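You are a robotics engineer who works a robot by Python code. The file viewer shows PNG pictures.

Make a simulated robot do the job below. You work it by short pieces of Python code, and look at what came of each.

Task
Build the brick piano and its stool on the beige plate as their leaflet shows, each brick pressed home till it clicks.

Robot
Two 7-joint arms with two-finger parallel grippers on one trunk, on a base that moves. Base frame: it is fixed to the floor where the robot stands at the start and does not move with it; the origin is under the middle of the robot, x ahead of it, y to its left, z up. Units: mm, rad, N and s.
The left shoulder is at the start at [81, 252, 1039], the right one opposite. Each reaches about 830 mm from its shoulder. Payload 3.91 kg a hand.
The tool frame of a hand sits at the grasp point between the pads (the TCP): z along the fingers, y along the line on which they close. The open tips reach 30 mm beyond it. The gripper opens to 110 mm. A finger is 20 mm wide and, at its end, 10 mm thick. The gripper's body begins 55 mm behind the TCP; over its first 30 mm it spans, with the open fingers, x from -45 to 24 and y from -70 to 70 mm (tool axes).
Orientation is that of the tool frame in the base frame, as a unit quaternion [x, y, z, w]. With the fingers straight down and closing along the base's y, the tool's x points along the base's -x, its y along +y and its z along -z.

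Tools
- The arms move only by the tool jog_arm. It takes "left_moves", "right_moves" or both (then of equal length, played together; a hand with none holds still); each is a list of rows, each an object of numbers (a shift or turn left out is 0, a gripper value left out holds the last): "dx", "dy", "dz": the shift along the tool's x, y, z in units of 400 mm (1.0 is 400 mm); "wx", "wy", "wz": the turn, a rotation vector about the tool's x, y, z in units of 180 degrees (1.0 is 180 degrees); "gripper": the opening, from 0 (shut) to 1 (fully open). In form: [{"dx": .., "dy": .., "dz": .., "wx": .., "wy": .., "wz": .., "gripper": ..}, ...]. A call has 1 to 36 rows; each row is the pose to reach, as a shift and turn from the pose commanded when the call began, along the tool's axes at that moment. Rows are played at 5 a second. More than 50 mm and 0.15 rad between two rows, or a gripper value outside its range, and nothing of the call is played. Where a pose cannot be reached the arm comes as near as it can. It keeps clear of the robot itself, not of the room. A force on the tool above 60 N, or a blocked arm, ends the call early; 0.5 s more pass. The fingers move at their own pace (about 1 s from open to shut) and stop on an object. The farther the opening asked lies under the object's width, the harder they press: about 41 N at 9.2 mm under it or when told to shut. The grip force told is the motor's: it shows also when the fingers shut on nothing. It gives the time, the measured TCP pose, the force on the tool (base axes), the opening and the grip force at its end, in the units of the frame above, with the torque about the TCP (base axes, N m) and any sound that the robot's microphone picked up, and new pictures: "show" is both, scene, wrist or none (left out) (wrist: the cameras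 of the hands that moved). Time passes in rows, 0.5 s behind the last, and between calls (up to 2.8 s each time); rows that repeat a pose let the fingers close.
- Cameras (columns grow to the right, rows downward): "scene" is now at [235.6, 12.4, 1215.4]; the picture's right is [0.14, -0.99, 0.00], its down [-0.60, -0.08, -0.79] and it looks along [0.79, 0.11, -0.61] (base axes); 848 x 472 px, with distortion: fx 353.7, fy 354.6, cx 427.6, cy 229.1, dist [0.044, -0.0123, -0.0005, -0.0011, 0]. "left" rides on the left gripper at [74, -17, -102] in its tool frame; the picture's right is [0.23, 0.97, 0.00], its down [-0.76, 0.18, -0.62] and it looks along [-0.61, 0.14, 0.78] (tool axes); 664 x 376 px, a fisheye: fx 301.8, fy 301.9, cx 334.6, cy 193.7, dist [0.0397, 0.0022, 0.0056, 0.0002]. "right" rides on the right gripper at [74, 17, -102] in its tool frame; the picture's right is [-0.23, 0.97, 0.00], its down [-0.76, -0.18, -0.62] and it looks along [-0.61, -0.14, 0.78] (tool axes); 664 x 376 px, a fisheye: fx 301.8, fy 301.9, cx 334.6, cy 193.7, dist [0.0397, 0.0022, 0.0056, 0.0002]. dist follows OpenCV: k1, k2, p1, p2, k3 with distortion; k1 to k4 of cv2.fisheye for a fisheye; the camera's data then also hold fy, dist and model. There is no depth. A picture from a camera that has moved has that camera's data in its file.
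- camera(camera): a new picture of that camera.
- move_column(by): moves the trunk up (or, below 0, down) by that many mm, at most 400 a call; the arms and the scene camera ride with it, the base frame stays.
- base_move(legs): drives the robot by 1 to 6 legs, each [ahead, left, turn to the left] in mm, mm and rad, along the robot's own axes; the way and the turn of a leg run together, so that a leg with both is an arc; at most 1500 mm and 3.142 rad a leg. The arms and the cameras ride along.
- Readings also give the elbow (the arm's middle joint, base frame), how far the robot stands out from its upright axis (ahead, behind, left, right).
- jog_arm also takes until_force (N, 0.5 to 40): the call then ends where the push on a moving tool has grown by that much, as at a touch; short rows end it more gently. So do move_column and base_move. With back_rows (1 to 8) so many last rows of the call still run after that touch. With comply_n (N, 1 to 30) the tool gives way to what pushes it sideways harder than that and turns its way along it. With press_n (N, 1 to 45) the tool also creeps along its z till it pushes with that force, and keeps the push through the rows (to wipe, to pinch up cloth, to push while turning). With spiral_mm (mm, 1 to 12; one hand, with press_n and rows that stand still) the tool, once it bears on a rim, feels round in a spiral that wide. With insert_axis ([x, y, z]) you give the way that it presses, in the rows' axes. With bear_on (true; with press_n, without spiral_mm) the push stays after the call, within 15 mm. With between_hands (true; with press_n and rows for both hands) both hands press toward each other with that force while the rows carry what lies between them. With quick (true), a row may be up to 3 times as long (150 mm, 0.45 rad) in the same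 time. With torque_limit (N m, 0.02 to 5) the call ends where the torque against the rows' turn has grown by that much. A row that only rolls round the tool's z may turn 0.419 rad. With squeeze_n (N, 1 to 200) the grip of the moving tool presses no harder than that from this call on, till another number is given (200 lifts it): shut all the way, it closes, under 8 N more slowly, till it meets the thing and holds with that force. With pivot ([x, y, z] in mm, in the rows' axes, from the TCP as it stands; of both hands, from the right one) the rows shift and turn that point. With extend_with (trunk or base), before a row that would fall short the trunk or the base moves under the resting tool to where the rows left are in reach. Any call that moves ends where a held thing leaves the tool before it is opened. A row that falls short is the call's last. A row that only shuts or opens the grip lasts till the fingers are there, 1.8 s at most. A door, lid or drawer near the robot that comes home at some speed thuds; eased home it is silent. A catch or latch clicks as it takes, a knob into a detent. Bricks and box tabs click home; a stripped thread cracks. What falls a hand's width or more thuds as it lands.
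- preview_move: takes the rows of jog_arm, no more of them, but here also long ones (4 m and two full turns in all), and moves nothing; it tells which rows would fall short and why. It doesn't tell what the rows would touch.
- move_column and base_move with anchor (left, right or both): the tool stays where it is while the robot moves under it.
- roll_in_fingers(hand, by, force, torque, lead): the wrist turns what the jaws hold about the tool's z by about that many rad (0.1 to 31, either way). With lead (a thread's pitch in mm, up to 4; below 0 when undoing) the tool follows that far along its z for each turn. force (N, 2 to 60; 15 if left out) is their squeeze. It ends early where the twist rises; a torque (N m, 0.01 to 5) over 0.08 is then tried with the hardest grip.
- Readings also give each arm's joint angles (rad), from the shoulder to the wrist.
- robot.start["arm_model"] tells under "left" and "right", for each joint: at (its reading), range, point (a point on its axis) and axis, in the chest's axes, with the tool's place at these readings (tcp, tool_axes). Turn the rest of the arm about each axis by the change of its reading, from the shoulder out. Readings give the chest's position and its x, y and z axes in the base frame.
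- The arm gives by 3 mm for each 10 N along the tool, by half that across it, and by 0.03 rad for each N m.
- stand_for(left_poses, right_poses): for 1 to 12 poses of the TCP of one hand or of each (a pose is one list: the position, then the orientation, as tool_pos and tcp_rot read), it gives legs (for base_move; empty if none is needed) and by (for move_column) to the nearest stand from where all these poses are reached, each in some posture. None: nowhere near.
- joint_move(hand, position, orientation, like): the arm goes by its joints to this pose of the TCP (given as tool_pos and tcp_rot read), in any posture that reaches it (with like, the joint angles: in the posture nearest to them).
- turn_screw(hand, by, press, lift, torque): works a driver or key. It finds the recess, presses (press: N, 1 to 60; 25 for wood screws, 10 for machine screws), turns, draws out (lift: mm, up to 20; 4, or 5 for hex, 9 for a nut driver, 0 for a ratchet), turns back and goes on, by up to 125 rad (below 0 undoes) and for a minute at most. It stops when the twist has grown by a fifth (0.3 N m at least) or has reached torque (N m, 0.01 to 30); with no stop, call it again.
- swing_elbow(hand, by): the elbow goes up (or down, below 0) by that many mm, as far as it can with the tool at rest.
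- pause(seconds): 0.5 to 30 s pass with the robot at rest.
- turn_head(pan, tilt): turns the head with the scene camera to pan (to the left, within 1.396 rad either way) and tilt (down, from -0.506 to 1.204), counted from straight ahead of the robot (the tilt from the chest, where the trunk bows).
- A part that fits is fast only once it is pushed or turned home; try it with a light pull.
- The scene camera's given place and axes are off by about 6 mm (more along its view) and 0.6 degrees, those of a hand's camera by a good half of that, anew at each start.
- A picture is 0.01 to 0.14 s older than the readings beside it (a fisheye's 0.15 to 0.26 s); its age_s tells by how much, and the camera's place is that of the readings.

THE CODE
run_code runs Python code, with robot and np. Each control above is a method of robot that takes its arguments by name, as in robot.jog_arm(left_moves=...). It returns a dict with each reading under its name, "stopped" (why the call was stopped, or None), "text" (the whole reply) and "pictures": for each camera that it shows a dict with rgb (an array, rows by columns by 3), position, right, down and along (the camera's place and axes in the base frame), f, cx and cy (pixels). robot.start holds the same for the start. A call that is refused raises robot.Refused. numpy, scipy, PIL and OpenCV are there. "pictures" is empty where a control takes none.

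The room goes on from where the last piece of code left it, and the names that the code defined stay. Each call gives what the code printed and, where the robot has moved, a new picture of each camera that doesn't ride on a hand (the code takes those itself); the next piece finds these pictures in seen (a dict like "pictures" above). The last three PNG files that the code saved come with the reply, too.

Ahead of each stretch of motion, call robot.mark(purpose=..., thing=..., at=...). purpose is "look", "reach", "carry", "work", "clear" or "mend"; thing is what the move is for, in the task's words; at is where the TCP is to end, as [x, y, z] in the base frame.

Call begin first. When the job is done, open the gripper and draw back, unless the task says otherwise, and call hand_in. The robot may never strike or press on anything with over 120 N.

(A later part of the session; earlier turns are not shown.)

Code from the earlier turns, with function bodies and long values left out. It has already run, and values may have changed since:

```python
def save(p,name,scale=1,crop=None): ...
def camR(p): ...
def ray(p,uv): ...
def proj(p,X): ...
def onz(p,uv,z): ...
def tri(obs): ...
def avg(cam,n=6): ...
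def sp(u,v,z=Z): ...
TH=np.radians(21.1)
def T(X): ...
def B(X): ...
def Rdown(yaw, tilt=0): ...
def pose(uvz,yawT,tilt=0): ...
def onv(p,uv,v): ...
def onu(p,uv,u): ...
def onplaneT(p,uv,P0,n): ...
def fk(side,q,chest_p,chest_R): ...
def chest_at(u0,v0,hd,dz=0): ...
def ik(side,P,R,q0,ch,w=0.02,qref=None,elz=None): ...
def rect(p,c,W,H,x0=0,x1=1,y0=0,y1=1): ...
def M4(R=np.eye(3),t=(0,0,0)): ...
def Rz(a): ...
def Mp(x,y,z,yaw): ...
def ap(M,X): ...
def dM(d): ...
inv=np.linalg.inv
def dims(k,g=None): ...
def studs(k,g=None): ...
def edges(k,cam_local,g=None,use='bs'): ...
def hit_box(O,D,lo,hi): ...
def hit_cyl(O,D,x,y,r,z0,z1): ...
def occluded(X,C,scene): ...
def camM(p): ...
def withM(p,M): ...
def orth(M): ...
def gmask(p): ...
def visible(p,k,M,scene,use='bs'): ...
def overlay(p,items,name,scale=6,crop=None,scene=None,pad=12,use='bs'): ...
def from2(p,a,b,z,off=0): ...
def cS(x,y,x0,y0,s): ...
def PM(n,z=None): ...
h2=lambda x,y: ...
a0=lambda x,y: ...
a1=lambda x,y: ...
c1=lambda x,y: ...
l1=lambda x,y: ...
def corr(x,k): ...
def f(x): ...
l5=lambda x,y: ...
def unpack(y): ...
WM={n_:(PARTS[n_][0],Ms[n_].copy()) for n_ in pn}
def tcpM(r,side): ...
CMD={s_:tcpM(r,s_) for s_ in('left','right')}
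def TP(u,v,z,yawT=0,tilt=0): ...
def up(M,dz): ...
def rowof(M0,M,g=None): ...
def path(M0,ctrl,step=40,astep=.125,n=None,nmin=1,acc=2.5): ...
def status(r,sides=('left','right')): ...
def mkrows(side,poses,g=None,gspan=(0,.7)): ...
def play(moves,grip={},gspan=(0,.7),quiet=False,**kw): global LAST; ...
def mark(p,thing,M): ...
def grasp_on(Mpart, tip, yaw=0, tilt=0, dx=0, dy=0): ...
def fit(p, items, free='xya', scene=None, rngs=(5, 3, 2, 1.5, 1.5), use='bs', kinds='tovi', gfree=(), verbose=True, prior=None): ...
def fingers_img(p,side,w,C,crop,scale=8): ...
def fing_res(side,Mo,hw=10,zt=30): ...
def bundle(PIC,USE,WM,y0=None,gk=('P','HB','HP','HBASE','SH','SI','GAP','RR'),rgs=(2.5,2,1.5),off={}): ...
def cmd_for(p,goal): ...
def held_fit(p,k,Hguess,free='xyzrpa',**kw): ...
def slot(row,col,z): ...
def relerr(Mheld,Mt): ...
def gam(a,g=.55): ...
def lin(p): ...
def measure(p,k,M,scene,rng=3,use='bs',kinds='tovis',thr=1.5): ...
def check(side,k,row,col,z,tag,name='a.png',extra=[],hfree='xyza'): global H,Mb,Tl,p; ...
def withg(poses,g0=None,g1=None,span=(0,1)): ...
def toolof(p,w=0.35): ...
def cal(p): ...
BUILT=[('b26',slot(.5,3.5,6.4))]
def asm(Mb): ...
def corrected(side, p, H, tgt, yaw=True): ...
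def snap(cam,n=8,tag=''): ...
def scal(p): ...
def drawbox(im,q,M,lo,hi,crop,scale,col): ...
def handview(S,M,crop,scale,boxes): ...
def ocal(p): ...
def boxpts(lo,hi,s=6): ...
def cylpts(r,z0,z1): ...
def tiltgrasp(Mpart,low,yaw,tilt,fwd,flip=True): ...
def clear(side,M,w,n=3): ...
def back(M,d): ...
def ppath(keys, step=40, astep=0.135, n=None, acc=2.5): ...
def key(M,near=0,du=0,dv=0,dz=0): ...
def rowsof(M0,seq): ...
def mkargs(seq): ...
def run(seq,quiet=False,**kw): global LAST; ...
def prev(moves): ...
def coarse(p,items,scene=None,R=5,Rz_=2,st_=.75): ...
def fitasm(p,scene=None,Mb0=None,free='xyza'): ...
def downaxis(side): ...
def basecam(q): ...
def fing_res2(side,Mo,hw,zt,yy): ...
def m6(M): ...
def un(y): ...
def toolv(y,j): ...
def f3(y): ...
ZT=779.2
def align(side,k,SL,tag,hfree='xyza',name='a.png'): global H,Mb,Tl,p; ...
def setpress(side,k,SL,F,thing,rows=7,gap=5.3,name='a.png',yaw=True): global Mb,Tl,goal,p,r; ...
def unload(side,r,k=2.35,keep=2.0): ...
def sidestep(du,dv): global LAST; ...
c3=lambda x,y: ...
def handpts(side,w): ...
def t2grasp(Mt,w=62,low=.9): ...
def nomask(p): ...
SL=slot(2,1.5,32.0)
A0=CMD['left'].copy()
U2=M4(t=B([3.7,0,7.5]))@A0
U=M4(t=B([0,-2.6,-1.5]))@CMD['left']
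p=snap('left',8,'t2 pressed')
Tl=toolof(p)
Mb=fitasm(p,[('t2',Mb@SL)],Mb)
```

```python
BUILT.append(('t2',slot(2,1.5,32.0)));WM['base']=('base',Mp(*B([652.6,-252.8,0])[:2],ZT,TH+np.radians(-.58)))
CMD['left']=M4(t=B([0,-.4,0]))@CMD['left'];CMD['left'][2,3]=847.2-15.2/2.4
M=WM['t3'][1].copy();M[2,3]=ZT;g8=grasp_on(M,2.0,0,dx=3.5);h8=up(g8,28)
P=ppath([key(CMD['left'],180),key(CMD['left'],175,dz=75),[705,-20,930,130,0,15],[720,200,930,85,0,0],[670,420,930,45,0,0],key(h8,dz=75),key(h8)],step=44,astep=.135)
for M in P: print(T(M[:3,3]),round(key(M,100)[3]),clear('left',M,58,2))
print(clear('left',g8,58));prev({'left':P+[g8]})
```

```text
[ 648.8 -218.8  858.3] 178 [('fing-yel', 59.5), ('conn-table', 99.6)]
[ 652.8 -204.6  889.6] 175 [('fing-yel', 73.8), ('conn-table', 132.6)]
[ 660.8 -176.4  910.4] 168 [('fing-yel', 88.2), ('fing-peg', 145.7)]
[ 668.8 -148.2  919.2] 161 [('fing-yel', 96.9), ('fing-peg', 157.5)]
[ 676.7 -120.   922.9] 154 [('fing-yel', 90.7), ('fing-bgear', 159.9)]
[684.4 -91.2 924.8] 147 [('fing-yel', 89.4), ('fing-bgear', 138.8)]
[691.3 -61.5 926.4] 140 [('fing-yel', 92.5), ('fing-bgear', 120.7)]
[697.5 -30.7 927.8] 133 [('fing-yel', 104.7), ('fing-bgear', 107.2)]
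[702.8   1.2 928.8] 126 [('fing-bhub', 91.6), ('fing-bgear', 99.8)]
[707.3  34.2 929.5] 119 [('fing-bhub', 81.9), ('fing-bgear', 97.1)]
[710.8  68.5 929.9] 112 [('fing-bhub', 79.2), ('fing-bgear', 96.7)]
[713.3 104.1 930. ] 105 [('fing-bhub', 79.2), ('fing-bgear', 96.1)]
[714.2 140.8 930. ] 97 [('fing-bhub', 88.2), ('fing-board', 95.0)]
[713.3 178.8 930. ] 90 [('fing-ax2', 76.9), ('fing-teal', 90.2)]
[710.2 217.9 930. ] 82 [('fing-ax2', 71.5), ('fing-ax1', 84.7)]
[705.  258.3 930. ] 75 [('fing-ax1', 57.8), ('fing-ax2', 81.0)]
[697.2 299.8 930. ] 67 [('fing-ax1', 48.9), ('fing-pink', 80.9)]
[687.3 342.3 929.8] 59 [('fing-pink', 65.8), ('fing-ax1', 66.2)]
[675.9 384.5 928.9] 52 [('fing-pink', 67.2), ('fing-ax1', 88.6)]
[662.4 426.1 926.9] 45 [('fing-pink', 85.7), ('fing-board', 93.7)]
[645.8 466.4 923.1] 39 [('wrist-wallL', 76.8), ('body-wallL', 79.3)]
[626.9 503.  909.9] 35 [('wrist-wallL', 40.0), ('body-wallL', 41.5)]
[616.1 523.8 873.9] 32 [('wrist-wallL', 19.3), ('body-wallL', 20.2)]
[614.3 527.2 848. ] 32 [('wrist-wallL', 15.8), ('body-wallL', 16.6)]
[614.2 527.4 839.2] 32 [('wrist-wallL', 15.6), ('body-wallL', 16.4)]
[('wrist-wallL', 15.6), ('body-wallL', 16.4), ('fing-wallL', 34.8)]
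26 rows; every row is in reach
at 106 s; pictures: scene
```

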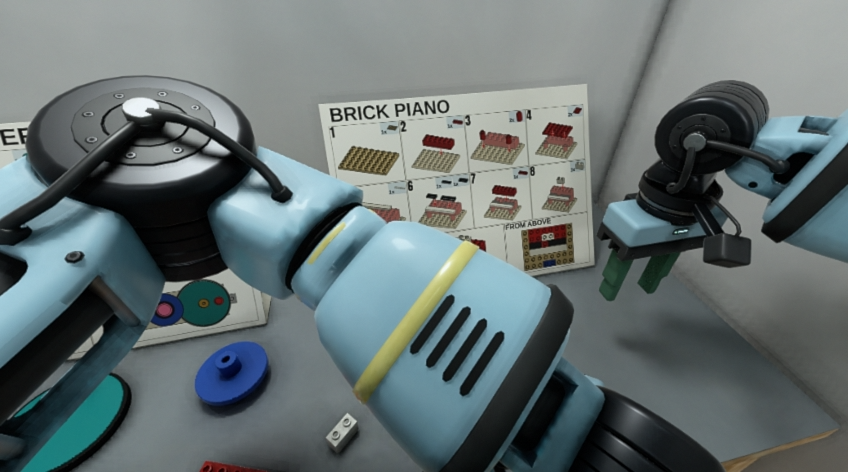

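```python
U=up(CMD['left'],10)
P=ppath([key(U,180),key(U,175,dz=65),[705,-20,930,130,0,15],[720,200,930,85,0,0],[670,420,930,45,0,0],key(h8,dz=75),key(h8)],step=44,astep=.135)
mark('reach','black 1x3 tile (step 6)',g8)
r=run({'left':[(U,None)]+withg(P,0,.53,(.1,.5))+[(h8,None)]*2},squeeze_n=200)
p=snap('left',8,'hover t3');save(p,'l.png',2);pc=cal(p)
M=WM['t3'][1].copy();M[2,3]=ZT;M=fit(pc,[('t3',coarse(pc,[('t3',M)],R=6,Rz_=0,st_=.75))],'xya',rngs=(3,2,1.5,1.5));print(T(M[:3,3]),np.degrees(np.arctan2(M[1,0],M[0,0])-TH));Mt3=M
Mz=fit(pc,[('t3',M)],'xyza',rngs=(2,1.5,1.5));fit(pc,[('t3',M)],'xyza',rngs=(2,1.5,1.5),gfree=('GAP',))
overlay(pc,[('t3',M)],'a.png',8,pad=25)
```

```text
t 111.8 stopped: None
left T [613.8 526.  839.6] vs cmd [-0.4 -1.4  0.4] [-0.16, -0.46, 0.02] F [-0.1 -0.3  0. ] tq [0.03, 0.02, -0.01] w 58.1 gf 0.0 elbow [ 308.  483. 1049.] q [2.11, 2.37, -1.59, 1.96, -1.57, 1.5, -2.63]
  >> left joints allow a turn about the tool's z of: [0.349, -5.585]
  stands out [636.0, 316.0, 711.0, 482.0] chest [313.5, 54.3, 1050.1]
fit d [0.23, -0.33, 0.0] [0.0, 0.0, 0.41] n 98 med 0.2 {}
[611.9 526.1 779.2] 32.042718947783285
fit d [-0.31, -0.07, 0.74] [0.0, 0.0, -0.07] n 99 med 0.18 {}
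fit d [0.01, -0.01, 0.05] [0.0, 0.0, -0.08] n 100 med 0.17 {'GAP': 0.17}
at 112 s; pictures: scene, l.png, a.png
```

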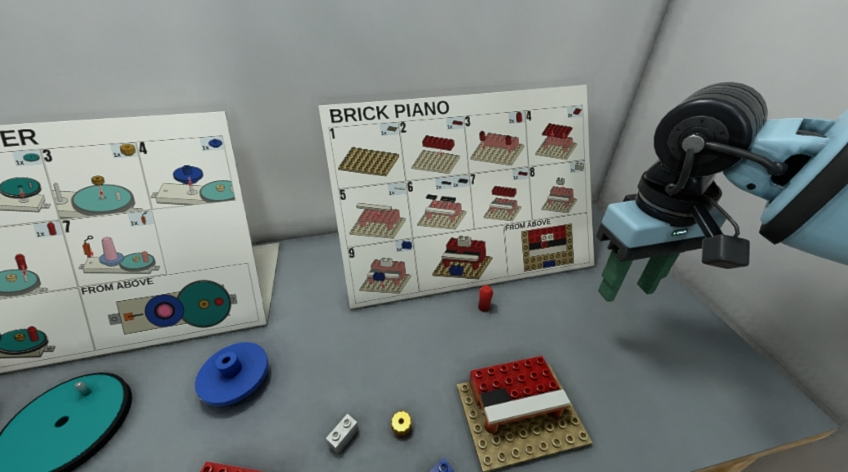

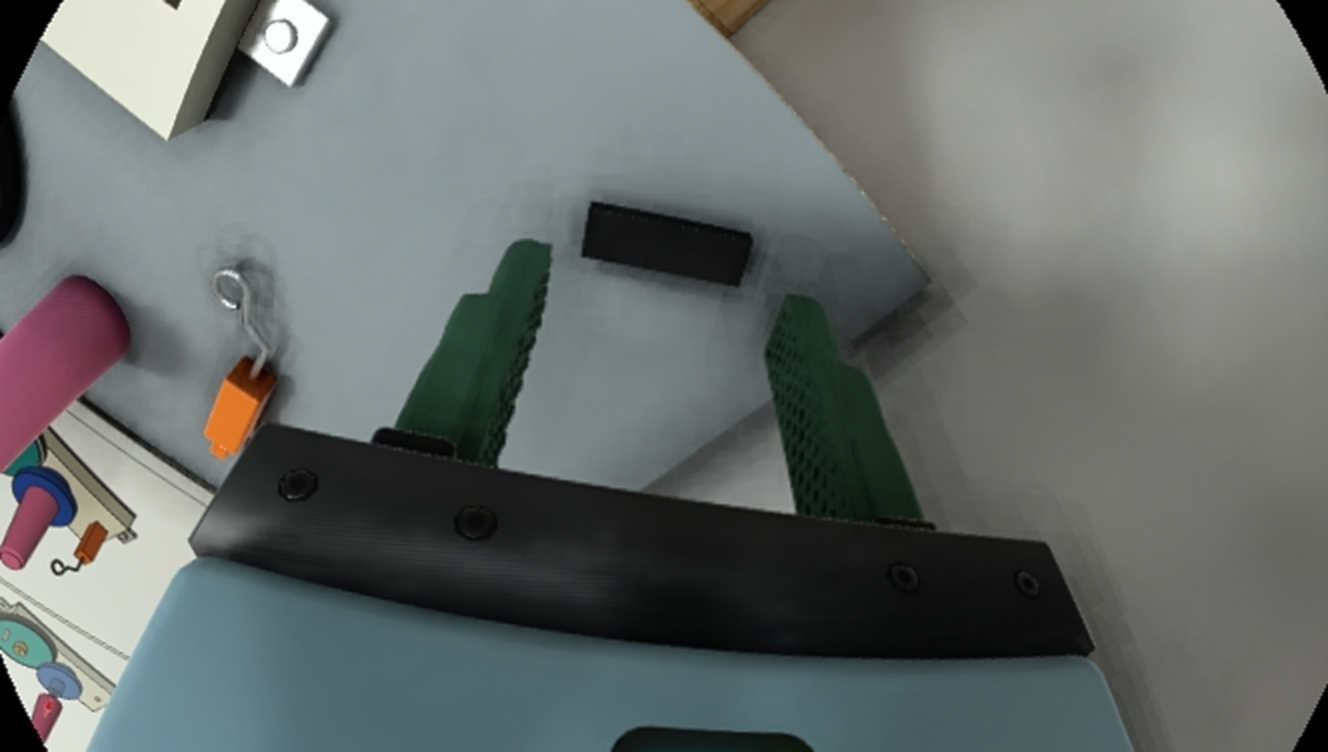

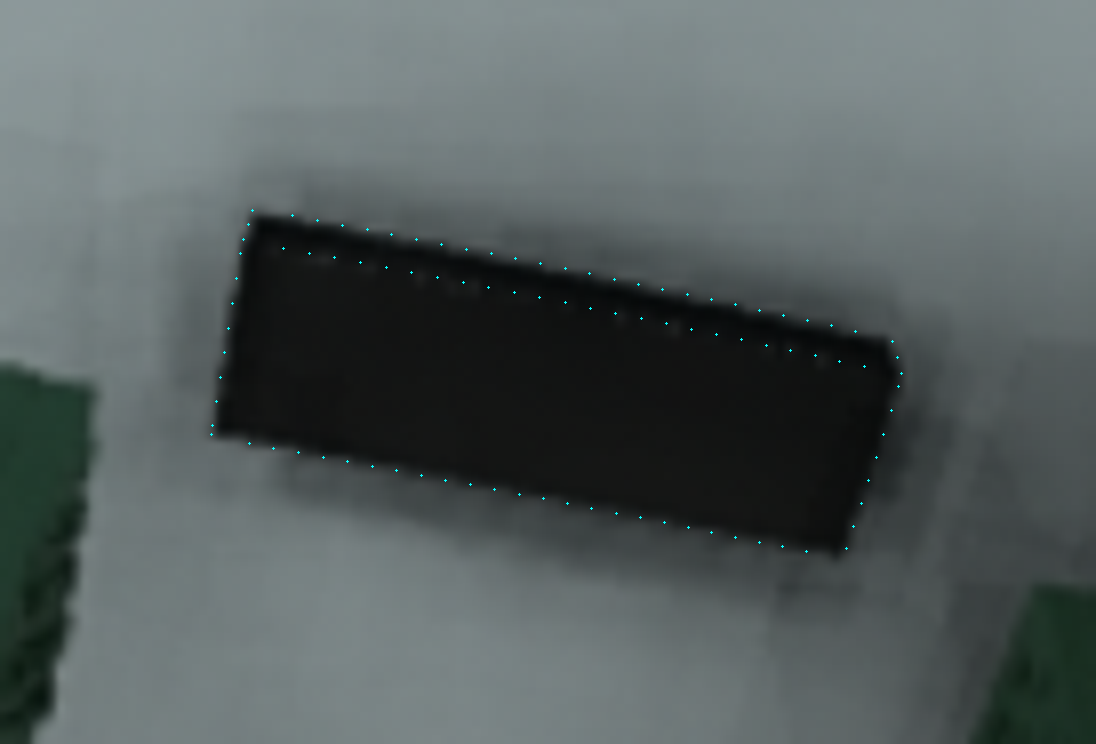

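```python
g8=cmd_for(p,grasp_on(Mt3,1.9,0,dx=3.5))
r=run({'left':withg(path(CMD['left'],[up(g8,10),g8],step=11))+[(g8,None)]},quiet=True)
p=snap('left',8,'at t3');Tl=toolof(p)
H1=held_fit(p,'t3',inv(Tl)@Mt3,'xyza',rngs=(3,2,1.5,1.5));H2=held_fit(p,'t3',inv(Tl)@Mt3,'xya',rngs=(3,2,1.5,1.5));held_fit(p,'t3',H1,'xyza',rngs=(2,1.5,1.5),gfree=('GAP',))
r=run({'left':[(g8,0)]})
p=snap('left',8,'grip t3');Tl=toolof(p)
H=H1.copy();H[2,3]=(H1[2,3]+H2[2,3])/2;H[1,3]=0;H=held_fit(p,'t3',H,'xa',rngs=(3,2,1.5,1.5))
save(gam(overlay(cal(p),[('t3',Tl@H)],None,8,pad=25),.6),'a.png')
```

```text
fit d [-0.28, -0.4, -0.09] [0.0, 0.0, -0.12] n 97 med 0.15 {}
 held [3.82, -0.02, 31.86] [-0.1, -0.08, 0.15]
fit d [-0.32, -0.41, 0.0] [0.0, 0.0, -0.13] n 96 med 0.15 {}
 held [3.87, -0.03, 31.78] [-0.1, -0.08, 0.16]
fit d [0.42, 0.1, -0.77] [0.0, 0.0, -0.02] n 98 med 0.14 {'GAP': 0.17}
 held [3.4, 0.09, 32.63] [-0.1, -0.08, 0.17]
t 114.0 stopped: None
left T [614.7 527.1 810.6] vs cmd [-0.1 -0.7 -0. ] [0.32, -0.29, -0.05] F [-0.2  0.3  1.1] tq [-0.03, 0.0, 0.0] w 47.2 gf 40.8 elbow [ 311.  480. 1042.] q [2.12, 2.35, -1.66, 1.94, -1.58, 1.44, -2.63]
  >> left joints allow a turn about the tool's z of: [0.349, -5.585]
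  stands out [636.0, 316.0, 712.0, 483.0] chest [315.1, 53.6, 1046.2]
fit d [0.12, 0.0, 0.0] [0.0, 0.0, 0.04] n 76 med 0.18 {}
 held [3.7, -0.0, 31.82] [-0.1, -0.08, 0.11]
at 114 s; pictures: scene, a.png
```

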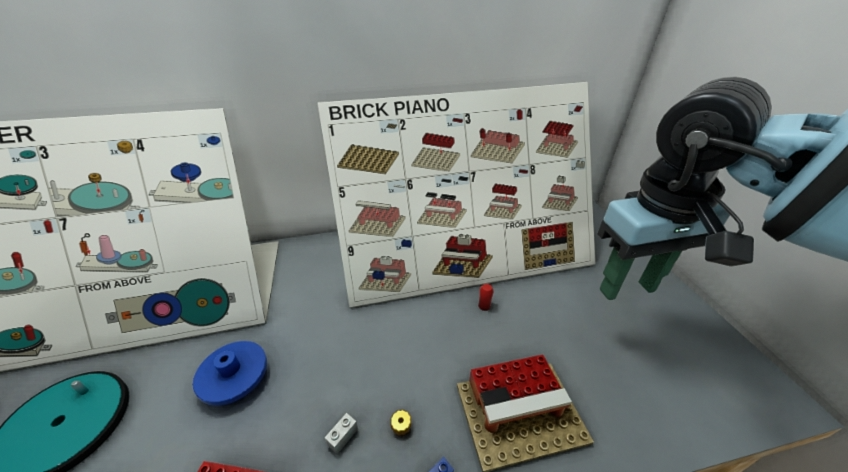

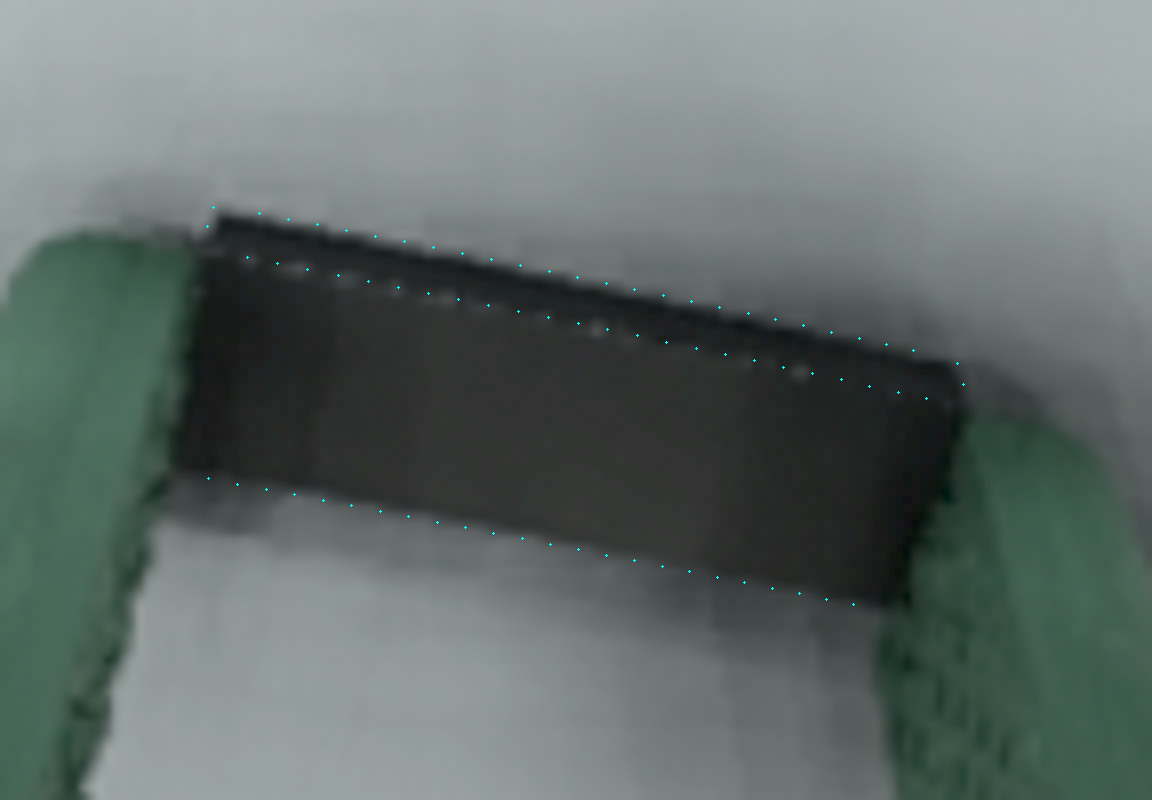

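```python
SL=slot(2,5,32.0)
goal=cmd_for(p,WM['base'][1]@SL@inv(H));hov=up(goal,12);print(key(goal))
P=ppath([key(CMD['left']),key(CMD['left'],dz=115,dv=-10),[680,390,935,26,0,0],[725,150,930,15,0,0],[690,-120,920,5,0,0],key(goal,dz=65),key(hov)],step=44)
print(min((clear('left',M,47,1)[0] for M in P),key=lambda t:t[1]))
res=robot.preview_move(**mkargs({'left':withg(P+[goal])}))['text'];print(res);assert 'every row' in res
mark('carry','black 1x3 tile (step 6)',goal)
r=run({'left':withg(P)+[(hov,None)]*2})
E=align('left','t3',SL,'hover t3 place',hfree='xa')
save(gam(overlay(cal(p),[('t3',Tl@H)],None,8,pad=25),.6),'b.png')
```

```text
[np.float64(664.0824344897649), np.float64(-276.8008531618133), np.float64(842.1199062909195), np.float64(-0.4616277751740654), np.float64(-163.07261458493412), np.float64(0.23931436705857115)]
('wrist-wallL', 16.7)
every row is in reach
t 119.3 stopped: None
left T [ 663.9 -276.7  853.2] vs cmd [-0.2  0.1 -0.9] [-0.22, -0.02, -0.21] F [ 0.6  0.8 -0.2] tq [0.01, 0.01, -0.01] w 47.2 gf 40.7 elbow [ 721.   25. 1021.] q [2.1, 0.01, -1.48, 1.5, -1.63, 1.66, -1.3]
  >> left joints allow a turn about the tool's z of: [1.571, -4.363]
  stands out [636.0, 316.0, 309.0, 482.0] chest [312.9, 55.1, 1049.4]
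fit d [0.1, 0.0, 0.0] [0.0, 0.0, -0.16] n 78 med 0.22 {}
 held [3.6, -0.0, 31.82] [-0.1, -0.08, 0.26]
fit d [0.21, 0.11, -1.49] [0.0, 0.0, -0.02] n 855 med 0.29 {}
 base at [ 652.4 -252.3  779.7] -0.6
fit d [-0.22, -0.05, 0.04] [-0.18, 0.49, 0.0] n 858 med 0.25 {}
 held vs slot [-0.18, -0.62, 10.68] [0.12, 0.19, -0.05]
 held vs slot [-0.32, -0.71, 10.63] [0.3, -0.3, -0.05]
at 119 s; pictures: scene, a.png, b.png
```

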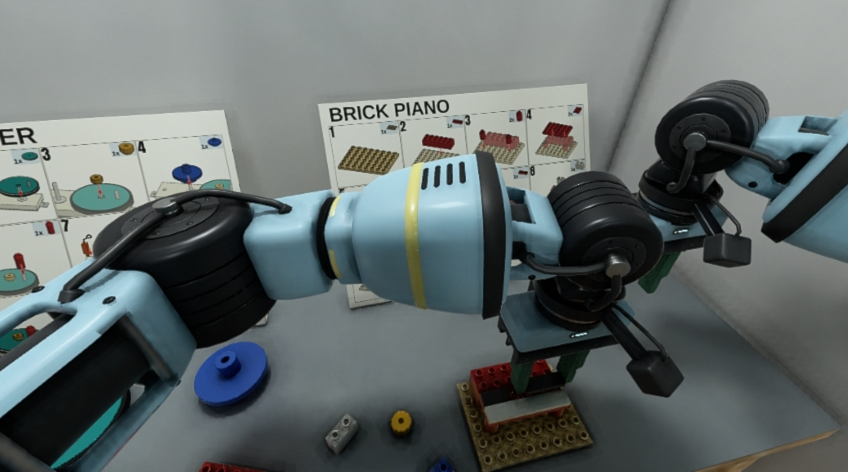

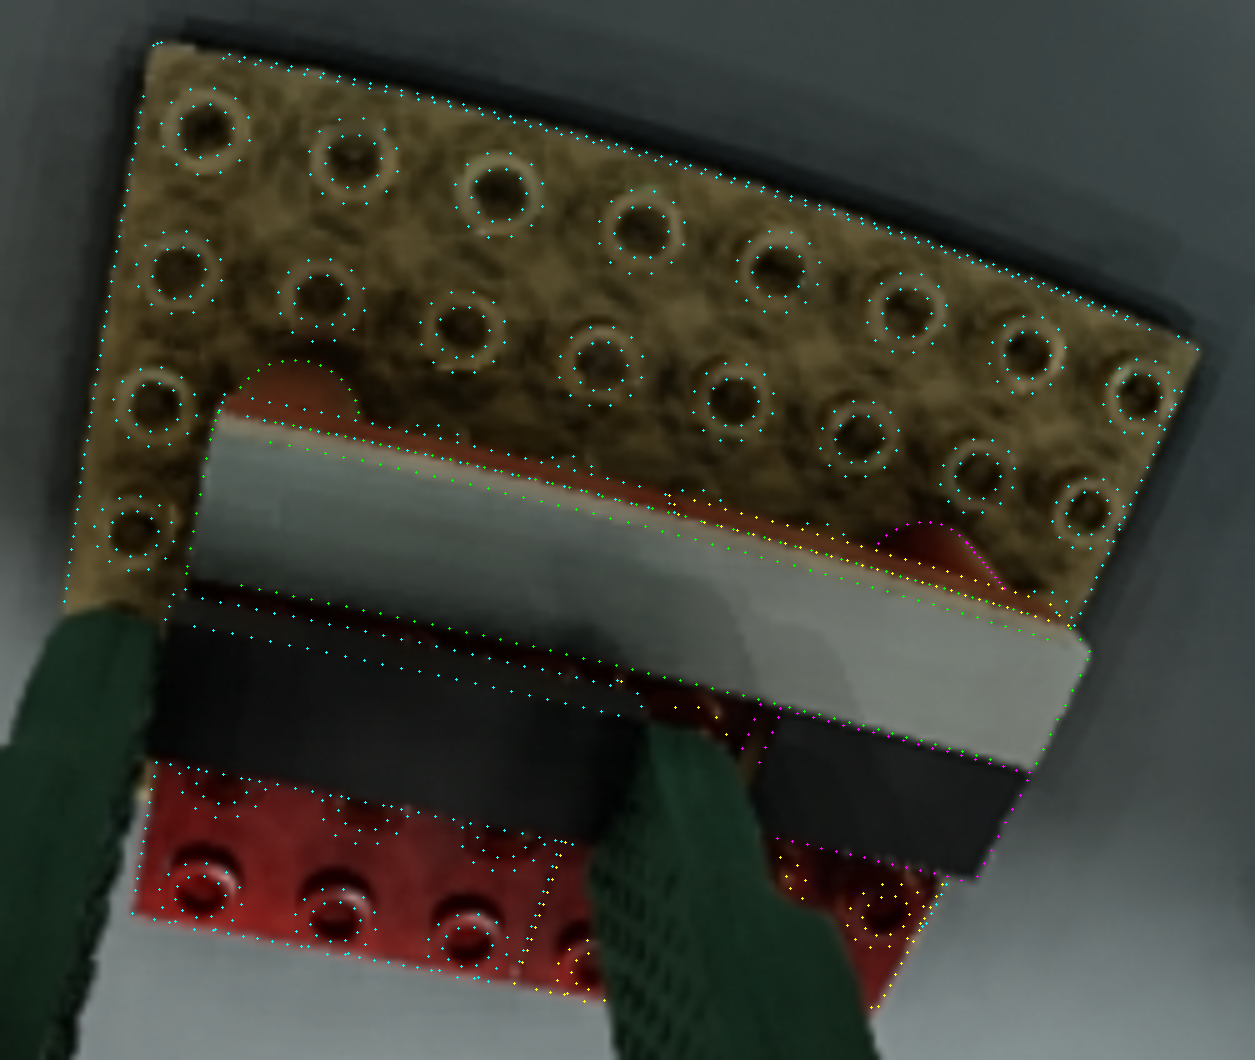

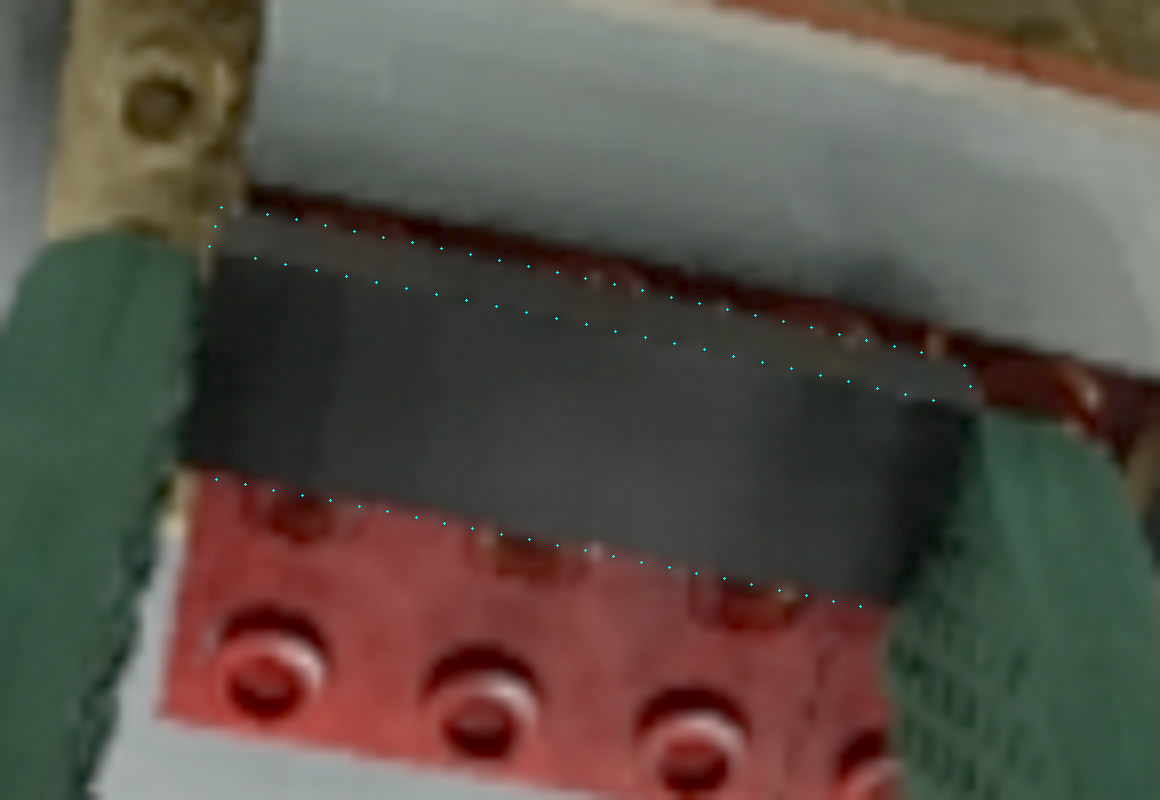

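```python
goal=corrected('left',p,H,Mb@SL@M4(t=(.35,0,0)))
r=run({'left':withg(path(CMD['left'],[up(goal,5.5)],n=2))},quiet=True)
mark('work','black 1x3 tile (step 6)',goal)
r=run({'left':[(CMD['left'],None)]*5},press_n=4,insert_axis=downaxis('left'))
CMD['left']=up(goal,2.6)
E=align('left','t3',SL,'t3 set',hfree=None)
```

```text
t 121.3 stopped: None
left T [ 664.7 -276.1  847.7] vs cmd [ 0.1  0.1 -1.2] [-0.11, -0.0, -0.16] F [0.3 1.1 4.8] tq [-0.05, 0.03, -0.01] w 47.2 gf 40.9 elbow [ 720.   26. 1018.] q [2.09, 0.02, -1.49, 1.5, -1.64, 1.65, -1.3]
  >> left joints allow a turn about the tool's z of: [1.571, -4.363]
  stands out [635.0, 316.0, 310.0, 482.0] chest [312.6, 55.2, 1049.4]
fit d [0.51, -0.38, -0.7] [0.0, 0.0, -0.07] n 873 med 0.28 {}
 base at [ 652.7 -252.8  780.5] -0.65
fit d [-0.14, -0.01, -0.0] [-0.07, 0.37, 0.04] n 873 med 0.26 {}
 held vs slot [1.36, 0.36, 4.12] [0.04, 0.14, 0.02]
 held vs slot [1.25, 0.32, 4.15] [0.1, -0.23, -0.02]
at 121 s; pictures: scene, a.png
```

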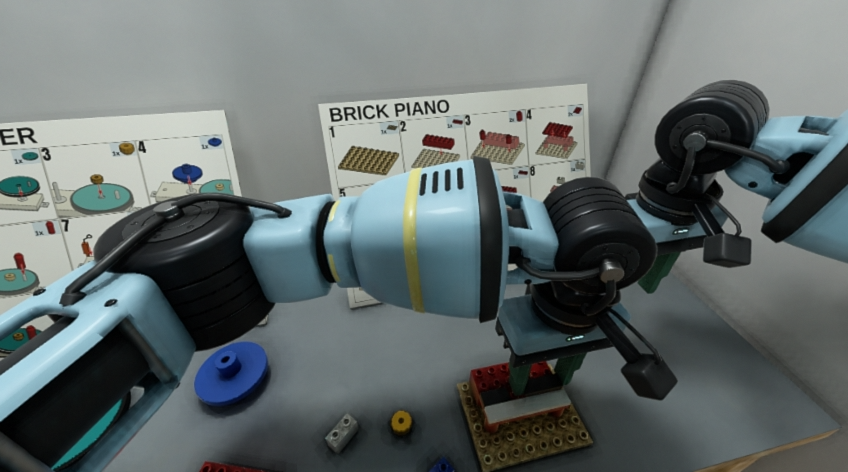

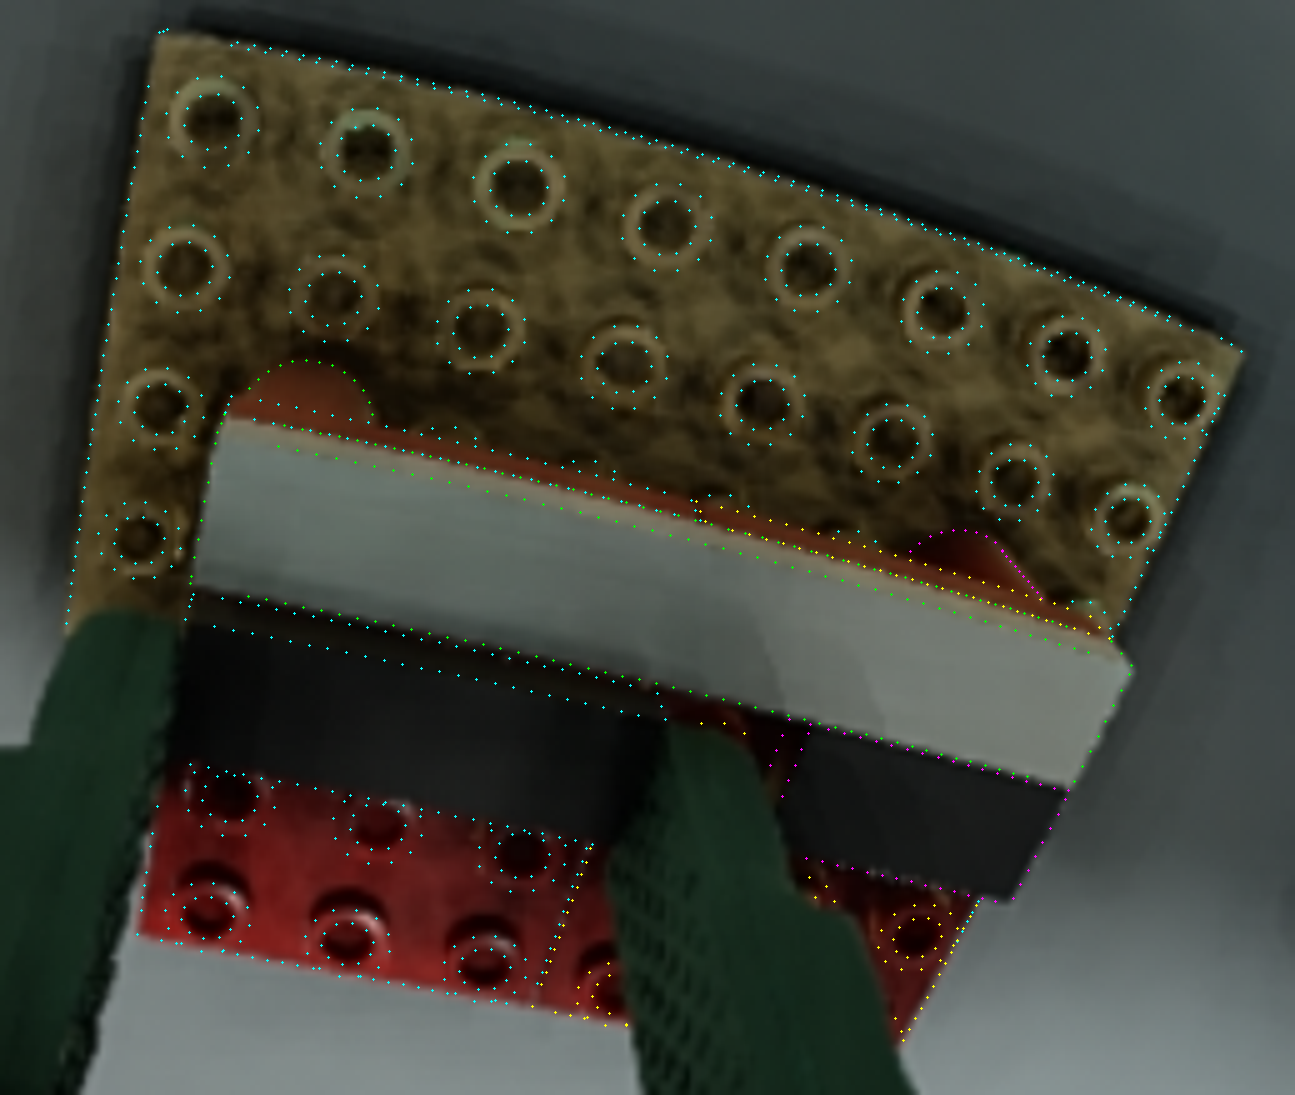

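```python
A0=up(goal,4.3);CMD['left']=up(A0,-2.0)
mark('mend','black 1x3 tile (step 6)',goal)
U=M4(t=B([-1.1,-0.3,0.7]))@A0
r=run({'left':[(up(A0,.7),None),(U,None)]},quiet=True)
r=run({'left':[(CMD['left'],None)]*5},press_n=4,insert_axis=downaxis('left'))
CMD['left']=up(U,-2.4)
E=align('left','t3',SL,'t3 set2',hfree=None)
```

```text
t 123.2 stopped: None
left T [ 663.7 -277.2  846.3] vs cmd [ 0.2 -0.7 -2.1] [-0.23, -0.02, -0.16] F [-0.2  0.6  3. ] tq [0.02, 0.01, -0.02] w 47.2 gf 40.2 elbow [ 720.   24. 1016.] q [2.09, 0.02, -1.49, 1.5, -1.64, 1.65, -1.3]
  >> left joints allow a turn about the tool's z of: [1.571, -4.363]
  stands out [635.0, 316.0, 309.0, 482.0] chest [312.6, 55.2, 1049.4]
fit d [-0.04, -0.24, 0.16] [0.0, 0.0, -0.13] n 867 med 0.29 {}
 base at [ 652.2 -252.6  779.4] -0.71
fit d [-0.23, -0.05, 0.03] [-0.17, 0.48, -0.0] n 870 med 0.26 {}
 held vs slot [0.16, -0.08, 3.06] [0.08, 0.13, 0.04]
 held vs slot [0.09, -0.13, 3.03] [0.26, -0.35, 0.04]
at 123 s; pictures: scene, a.png
```

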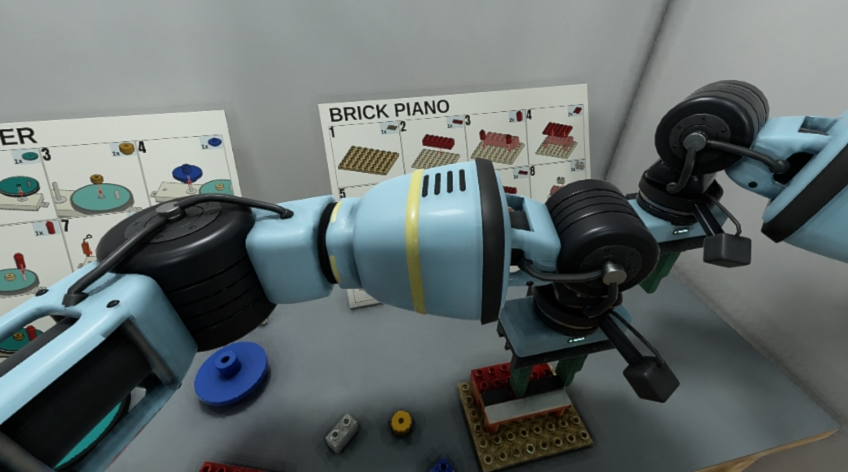

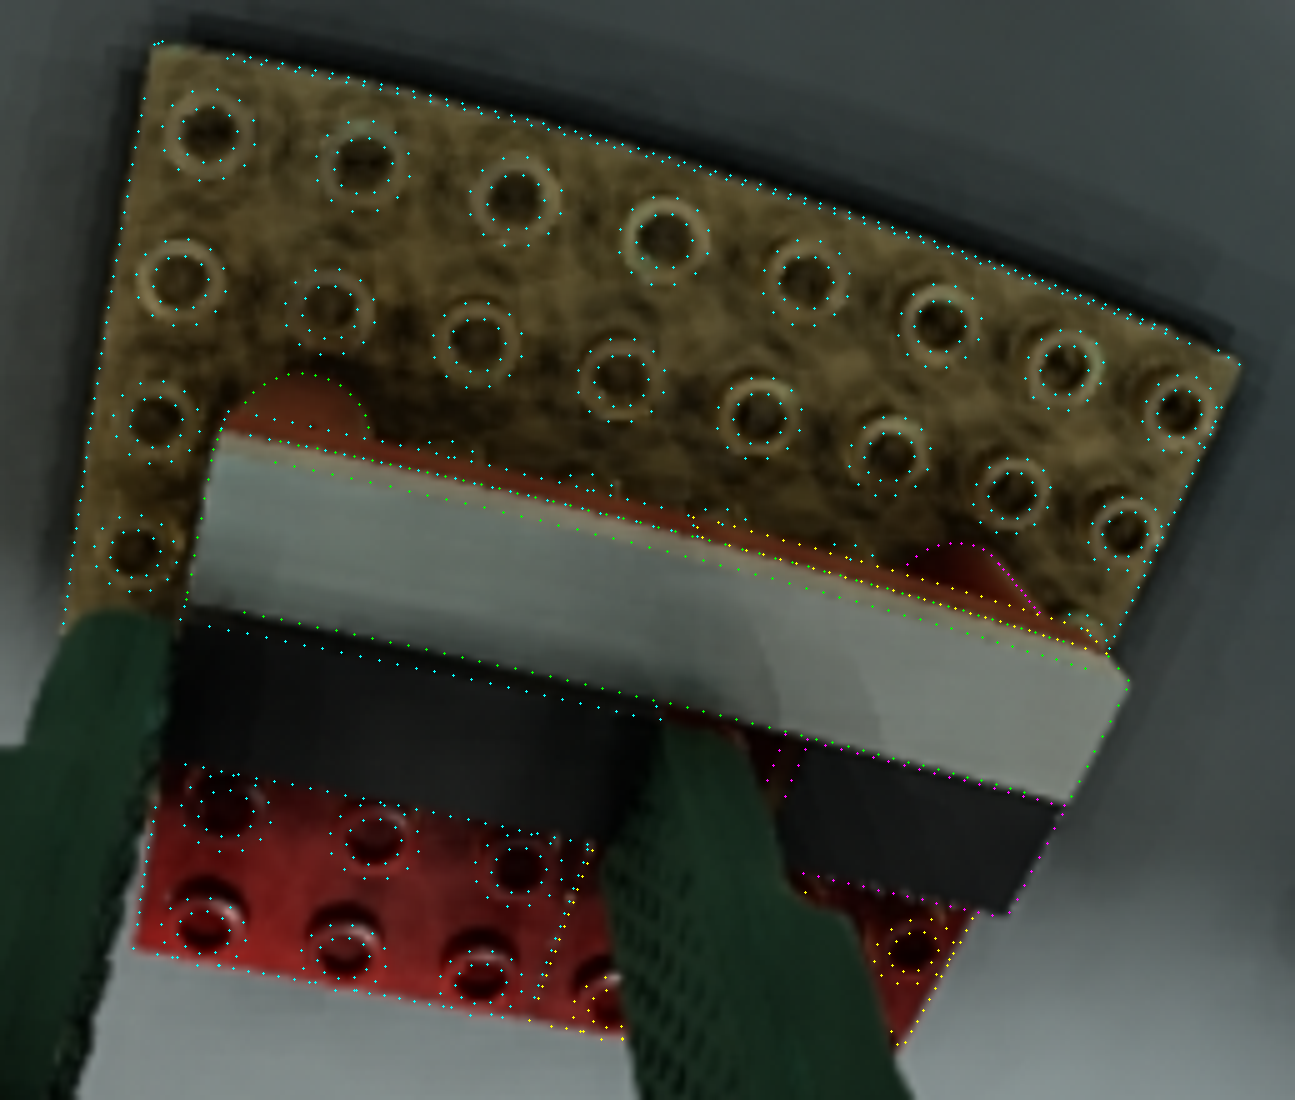

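```python
A0=CMD['left'].copy();CMD['left']=up(A0,-1.3)
U=up(A0,0.4);U2=M4(t=B([0,0,7.0]))@A0
mark('work','black 1x3 tile (step 6)',up(A0,1.5))
r=run({'left':[(U,None),(U,0.48),(U2,None),(U2,None),(U2,0)]})
r=run({'left':[(CMD['left'],None)]*7},press_n=20,insert_axis=downaxis('left'))
CMD['left']=up(A0,1.6)
p=snap('left',8,'t3 pressed');Tl=toolof(p);Mb=fitasm(p,[('t3',Mb@SL)],Mb);print((inv(Mb@SL)@Tl@M4(t=(0,0,30)))[:3,3])
save(gam(overlay(cal(p),asm(Mb)+[('t3',Mb@SL)],None,6),.7),'a.png')
```

```text
t 125.0 stopped: None
left T [ 663.7 -277.8  853.5] vs cmd [ 0.2 -1.4  0.5] [-0.11, -0.0, -0.16] F [-0.9 -0.3 -0.7] tq [0.0, 0.03, 0.03] w 0.2 gf 31.8 elbow [ 720.   26. 1021.] q [2.1, 0.02, -1.48, 1.51, -1.64, 1.65, -1.3]
  >> left joints allow a turn about the tool's z of: [1.571, -4.363]
  stands out [636.0, 316.0, 309.0, 482.0] chest [312.9, 55.1, 1049.4]
t 126.6 stopped: None
left T [ 663.2 -278.1  847.7] vs cmd [-0.3 -1.6 -5.3] [0.13, -0.07, -0.18] F [ 0.   1.7 18.8] tq [0.03, 0.02, -0.03] w 0.2 gf 31.8 elbow [ 719.   27. 1016.] q [2.09, 0.02, -1.49, 1.5, -1.64, 1.64, -1.3]
  >> left joints allow a turn about the tool's z of: [1.571, -4.363]
  >> heard: click
  stands out [635.0, 317.0, 310.0, 482.0] chest [313.1, 54.9, 1048.2]
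fit d [0.14, -0.24, 0.22] [0.0, 0.0, -0.14] n 911 med 0.28 {}
 base at [ 652.4 -253.4  779.6] -0.84
[3.6 0.8 6.1]
at 127 s; pictures: scene, a.png
```

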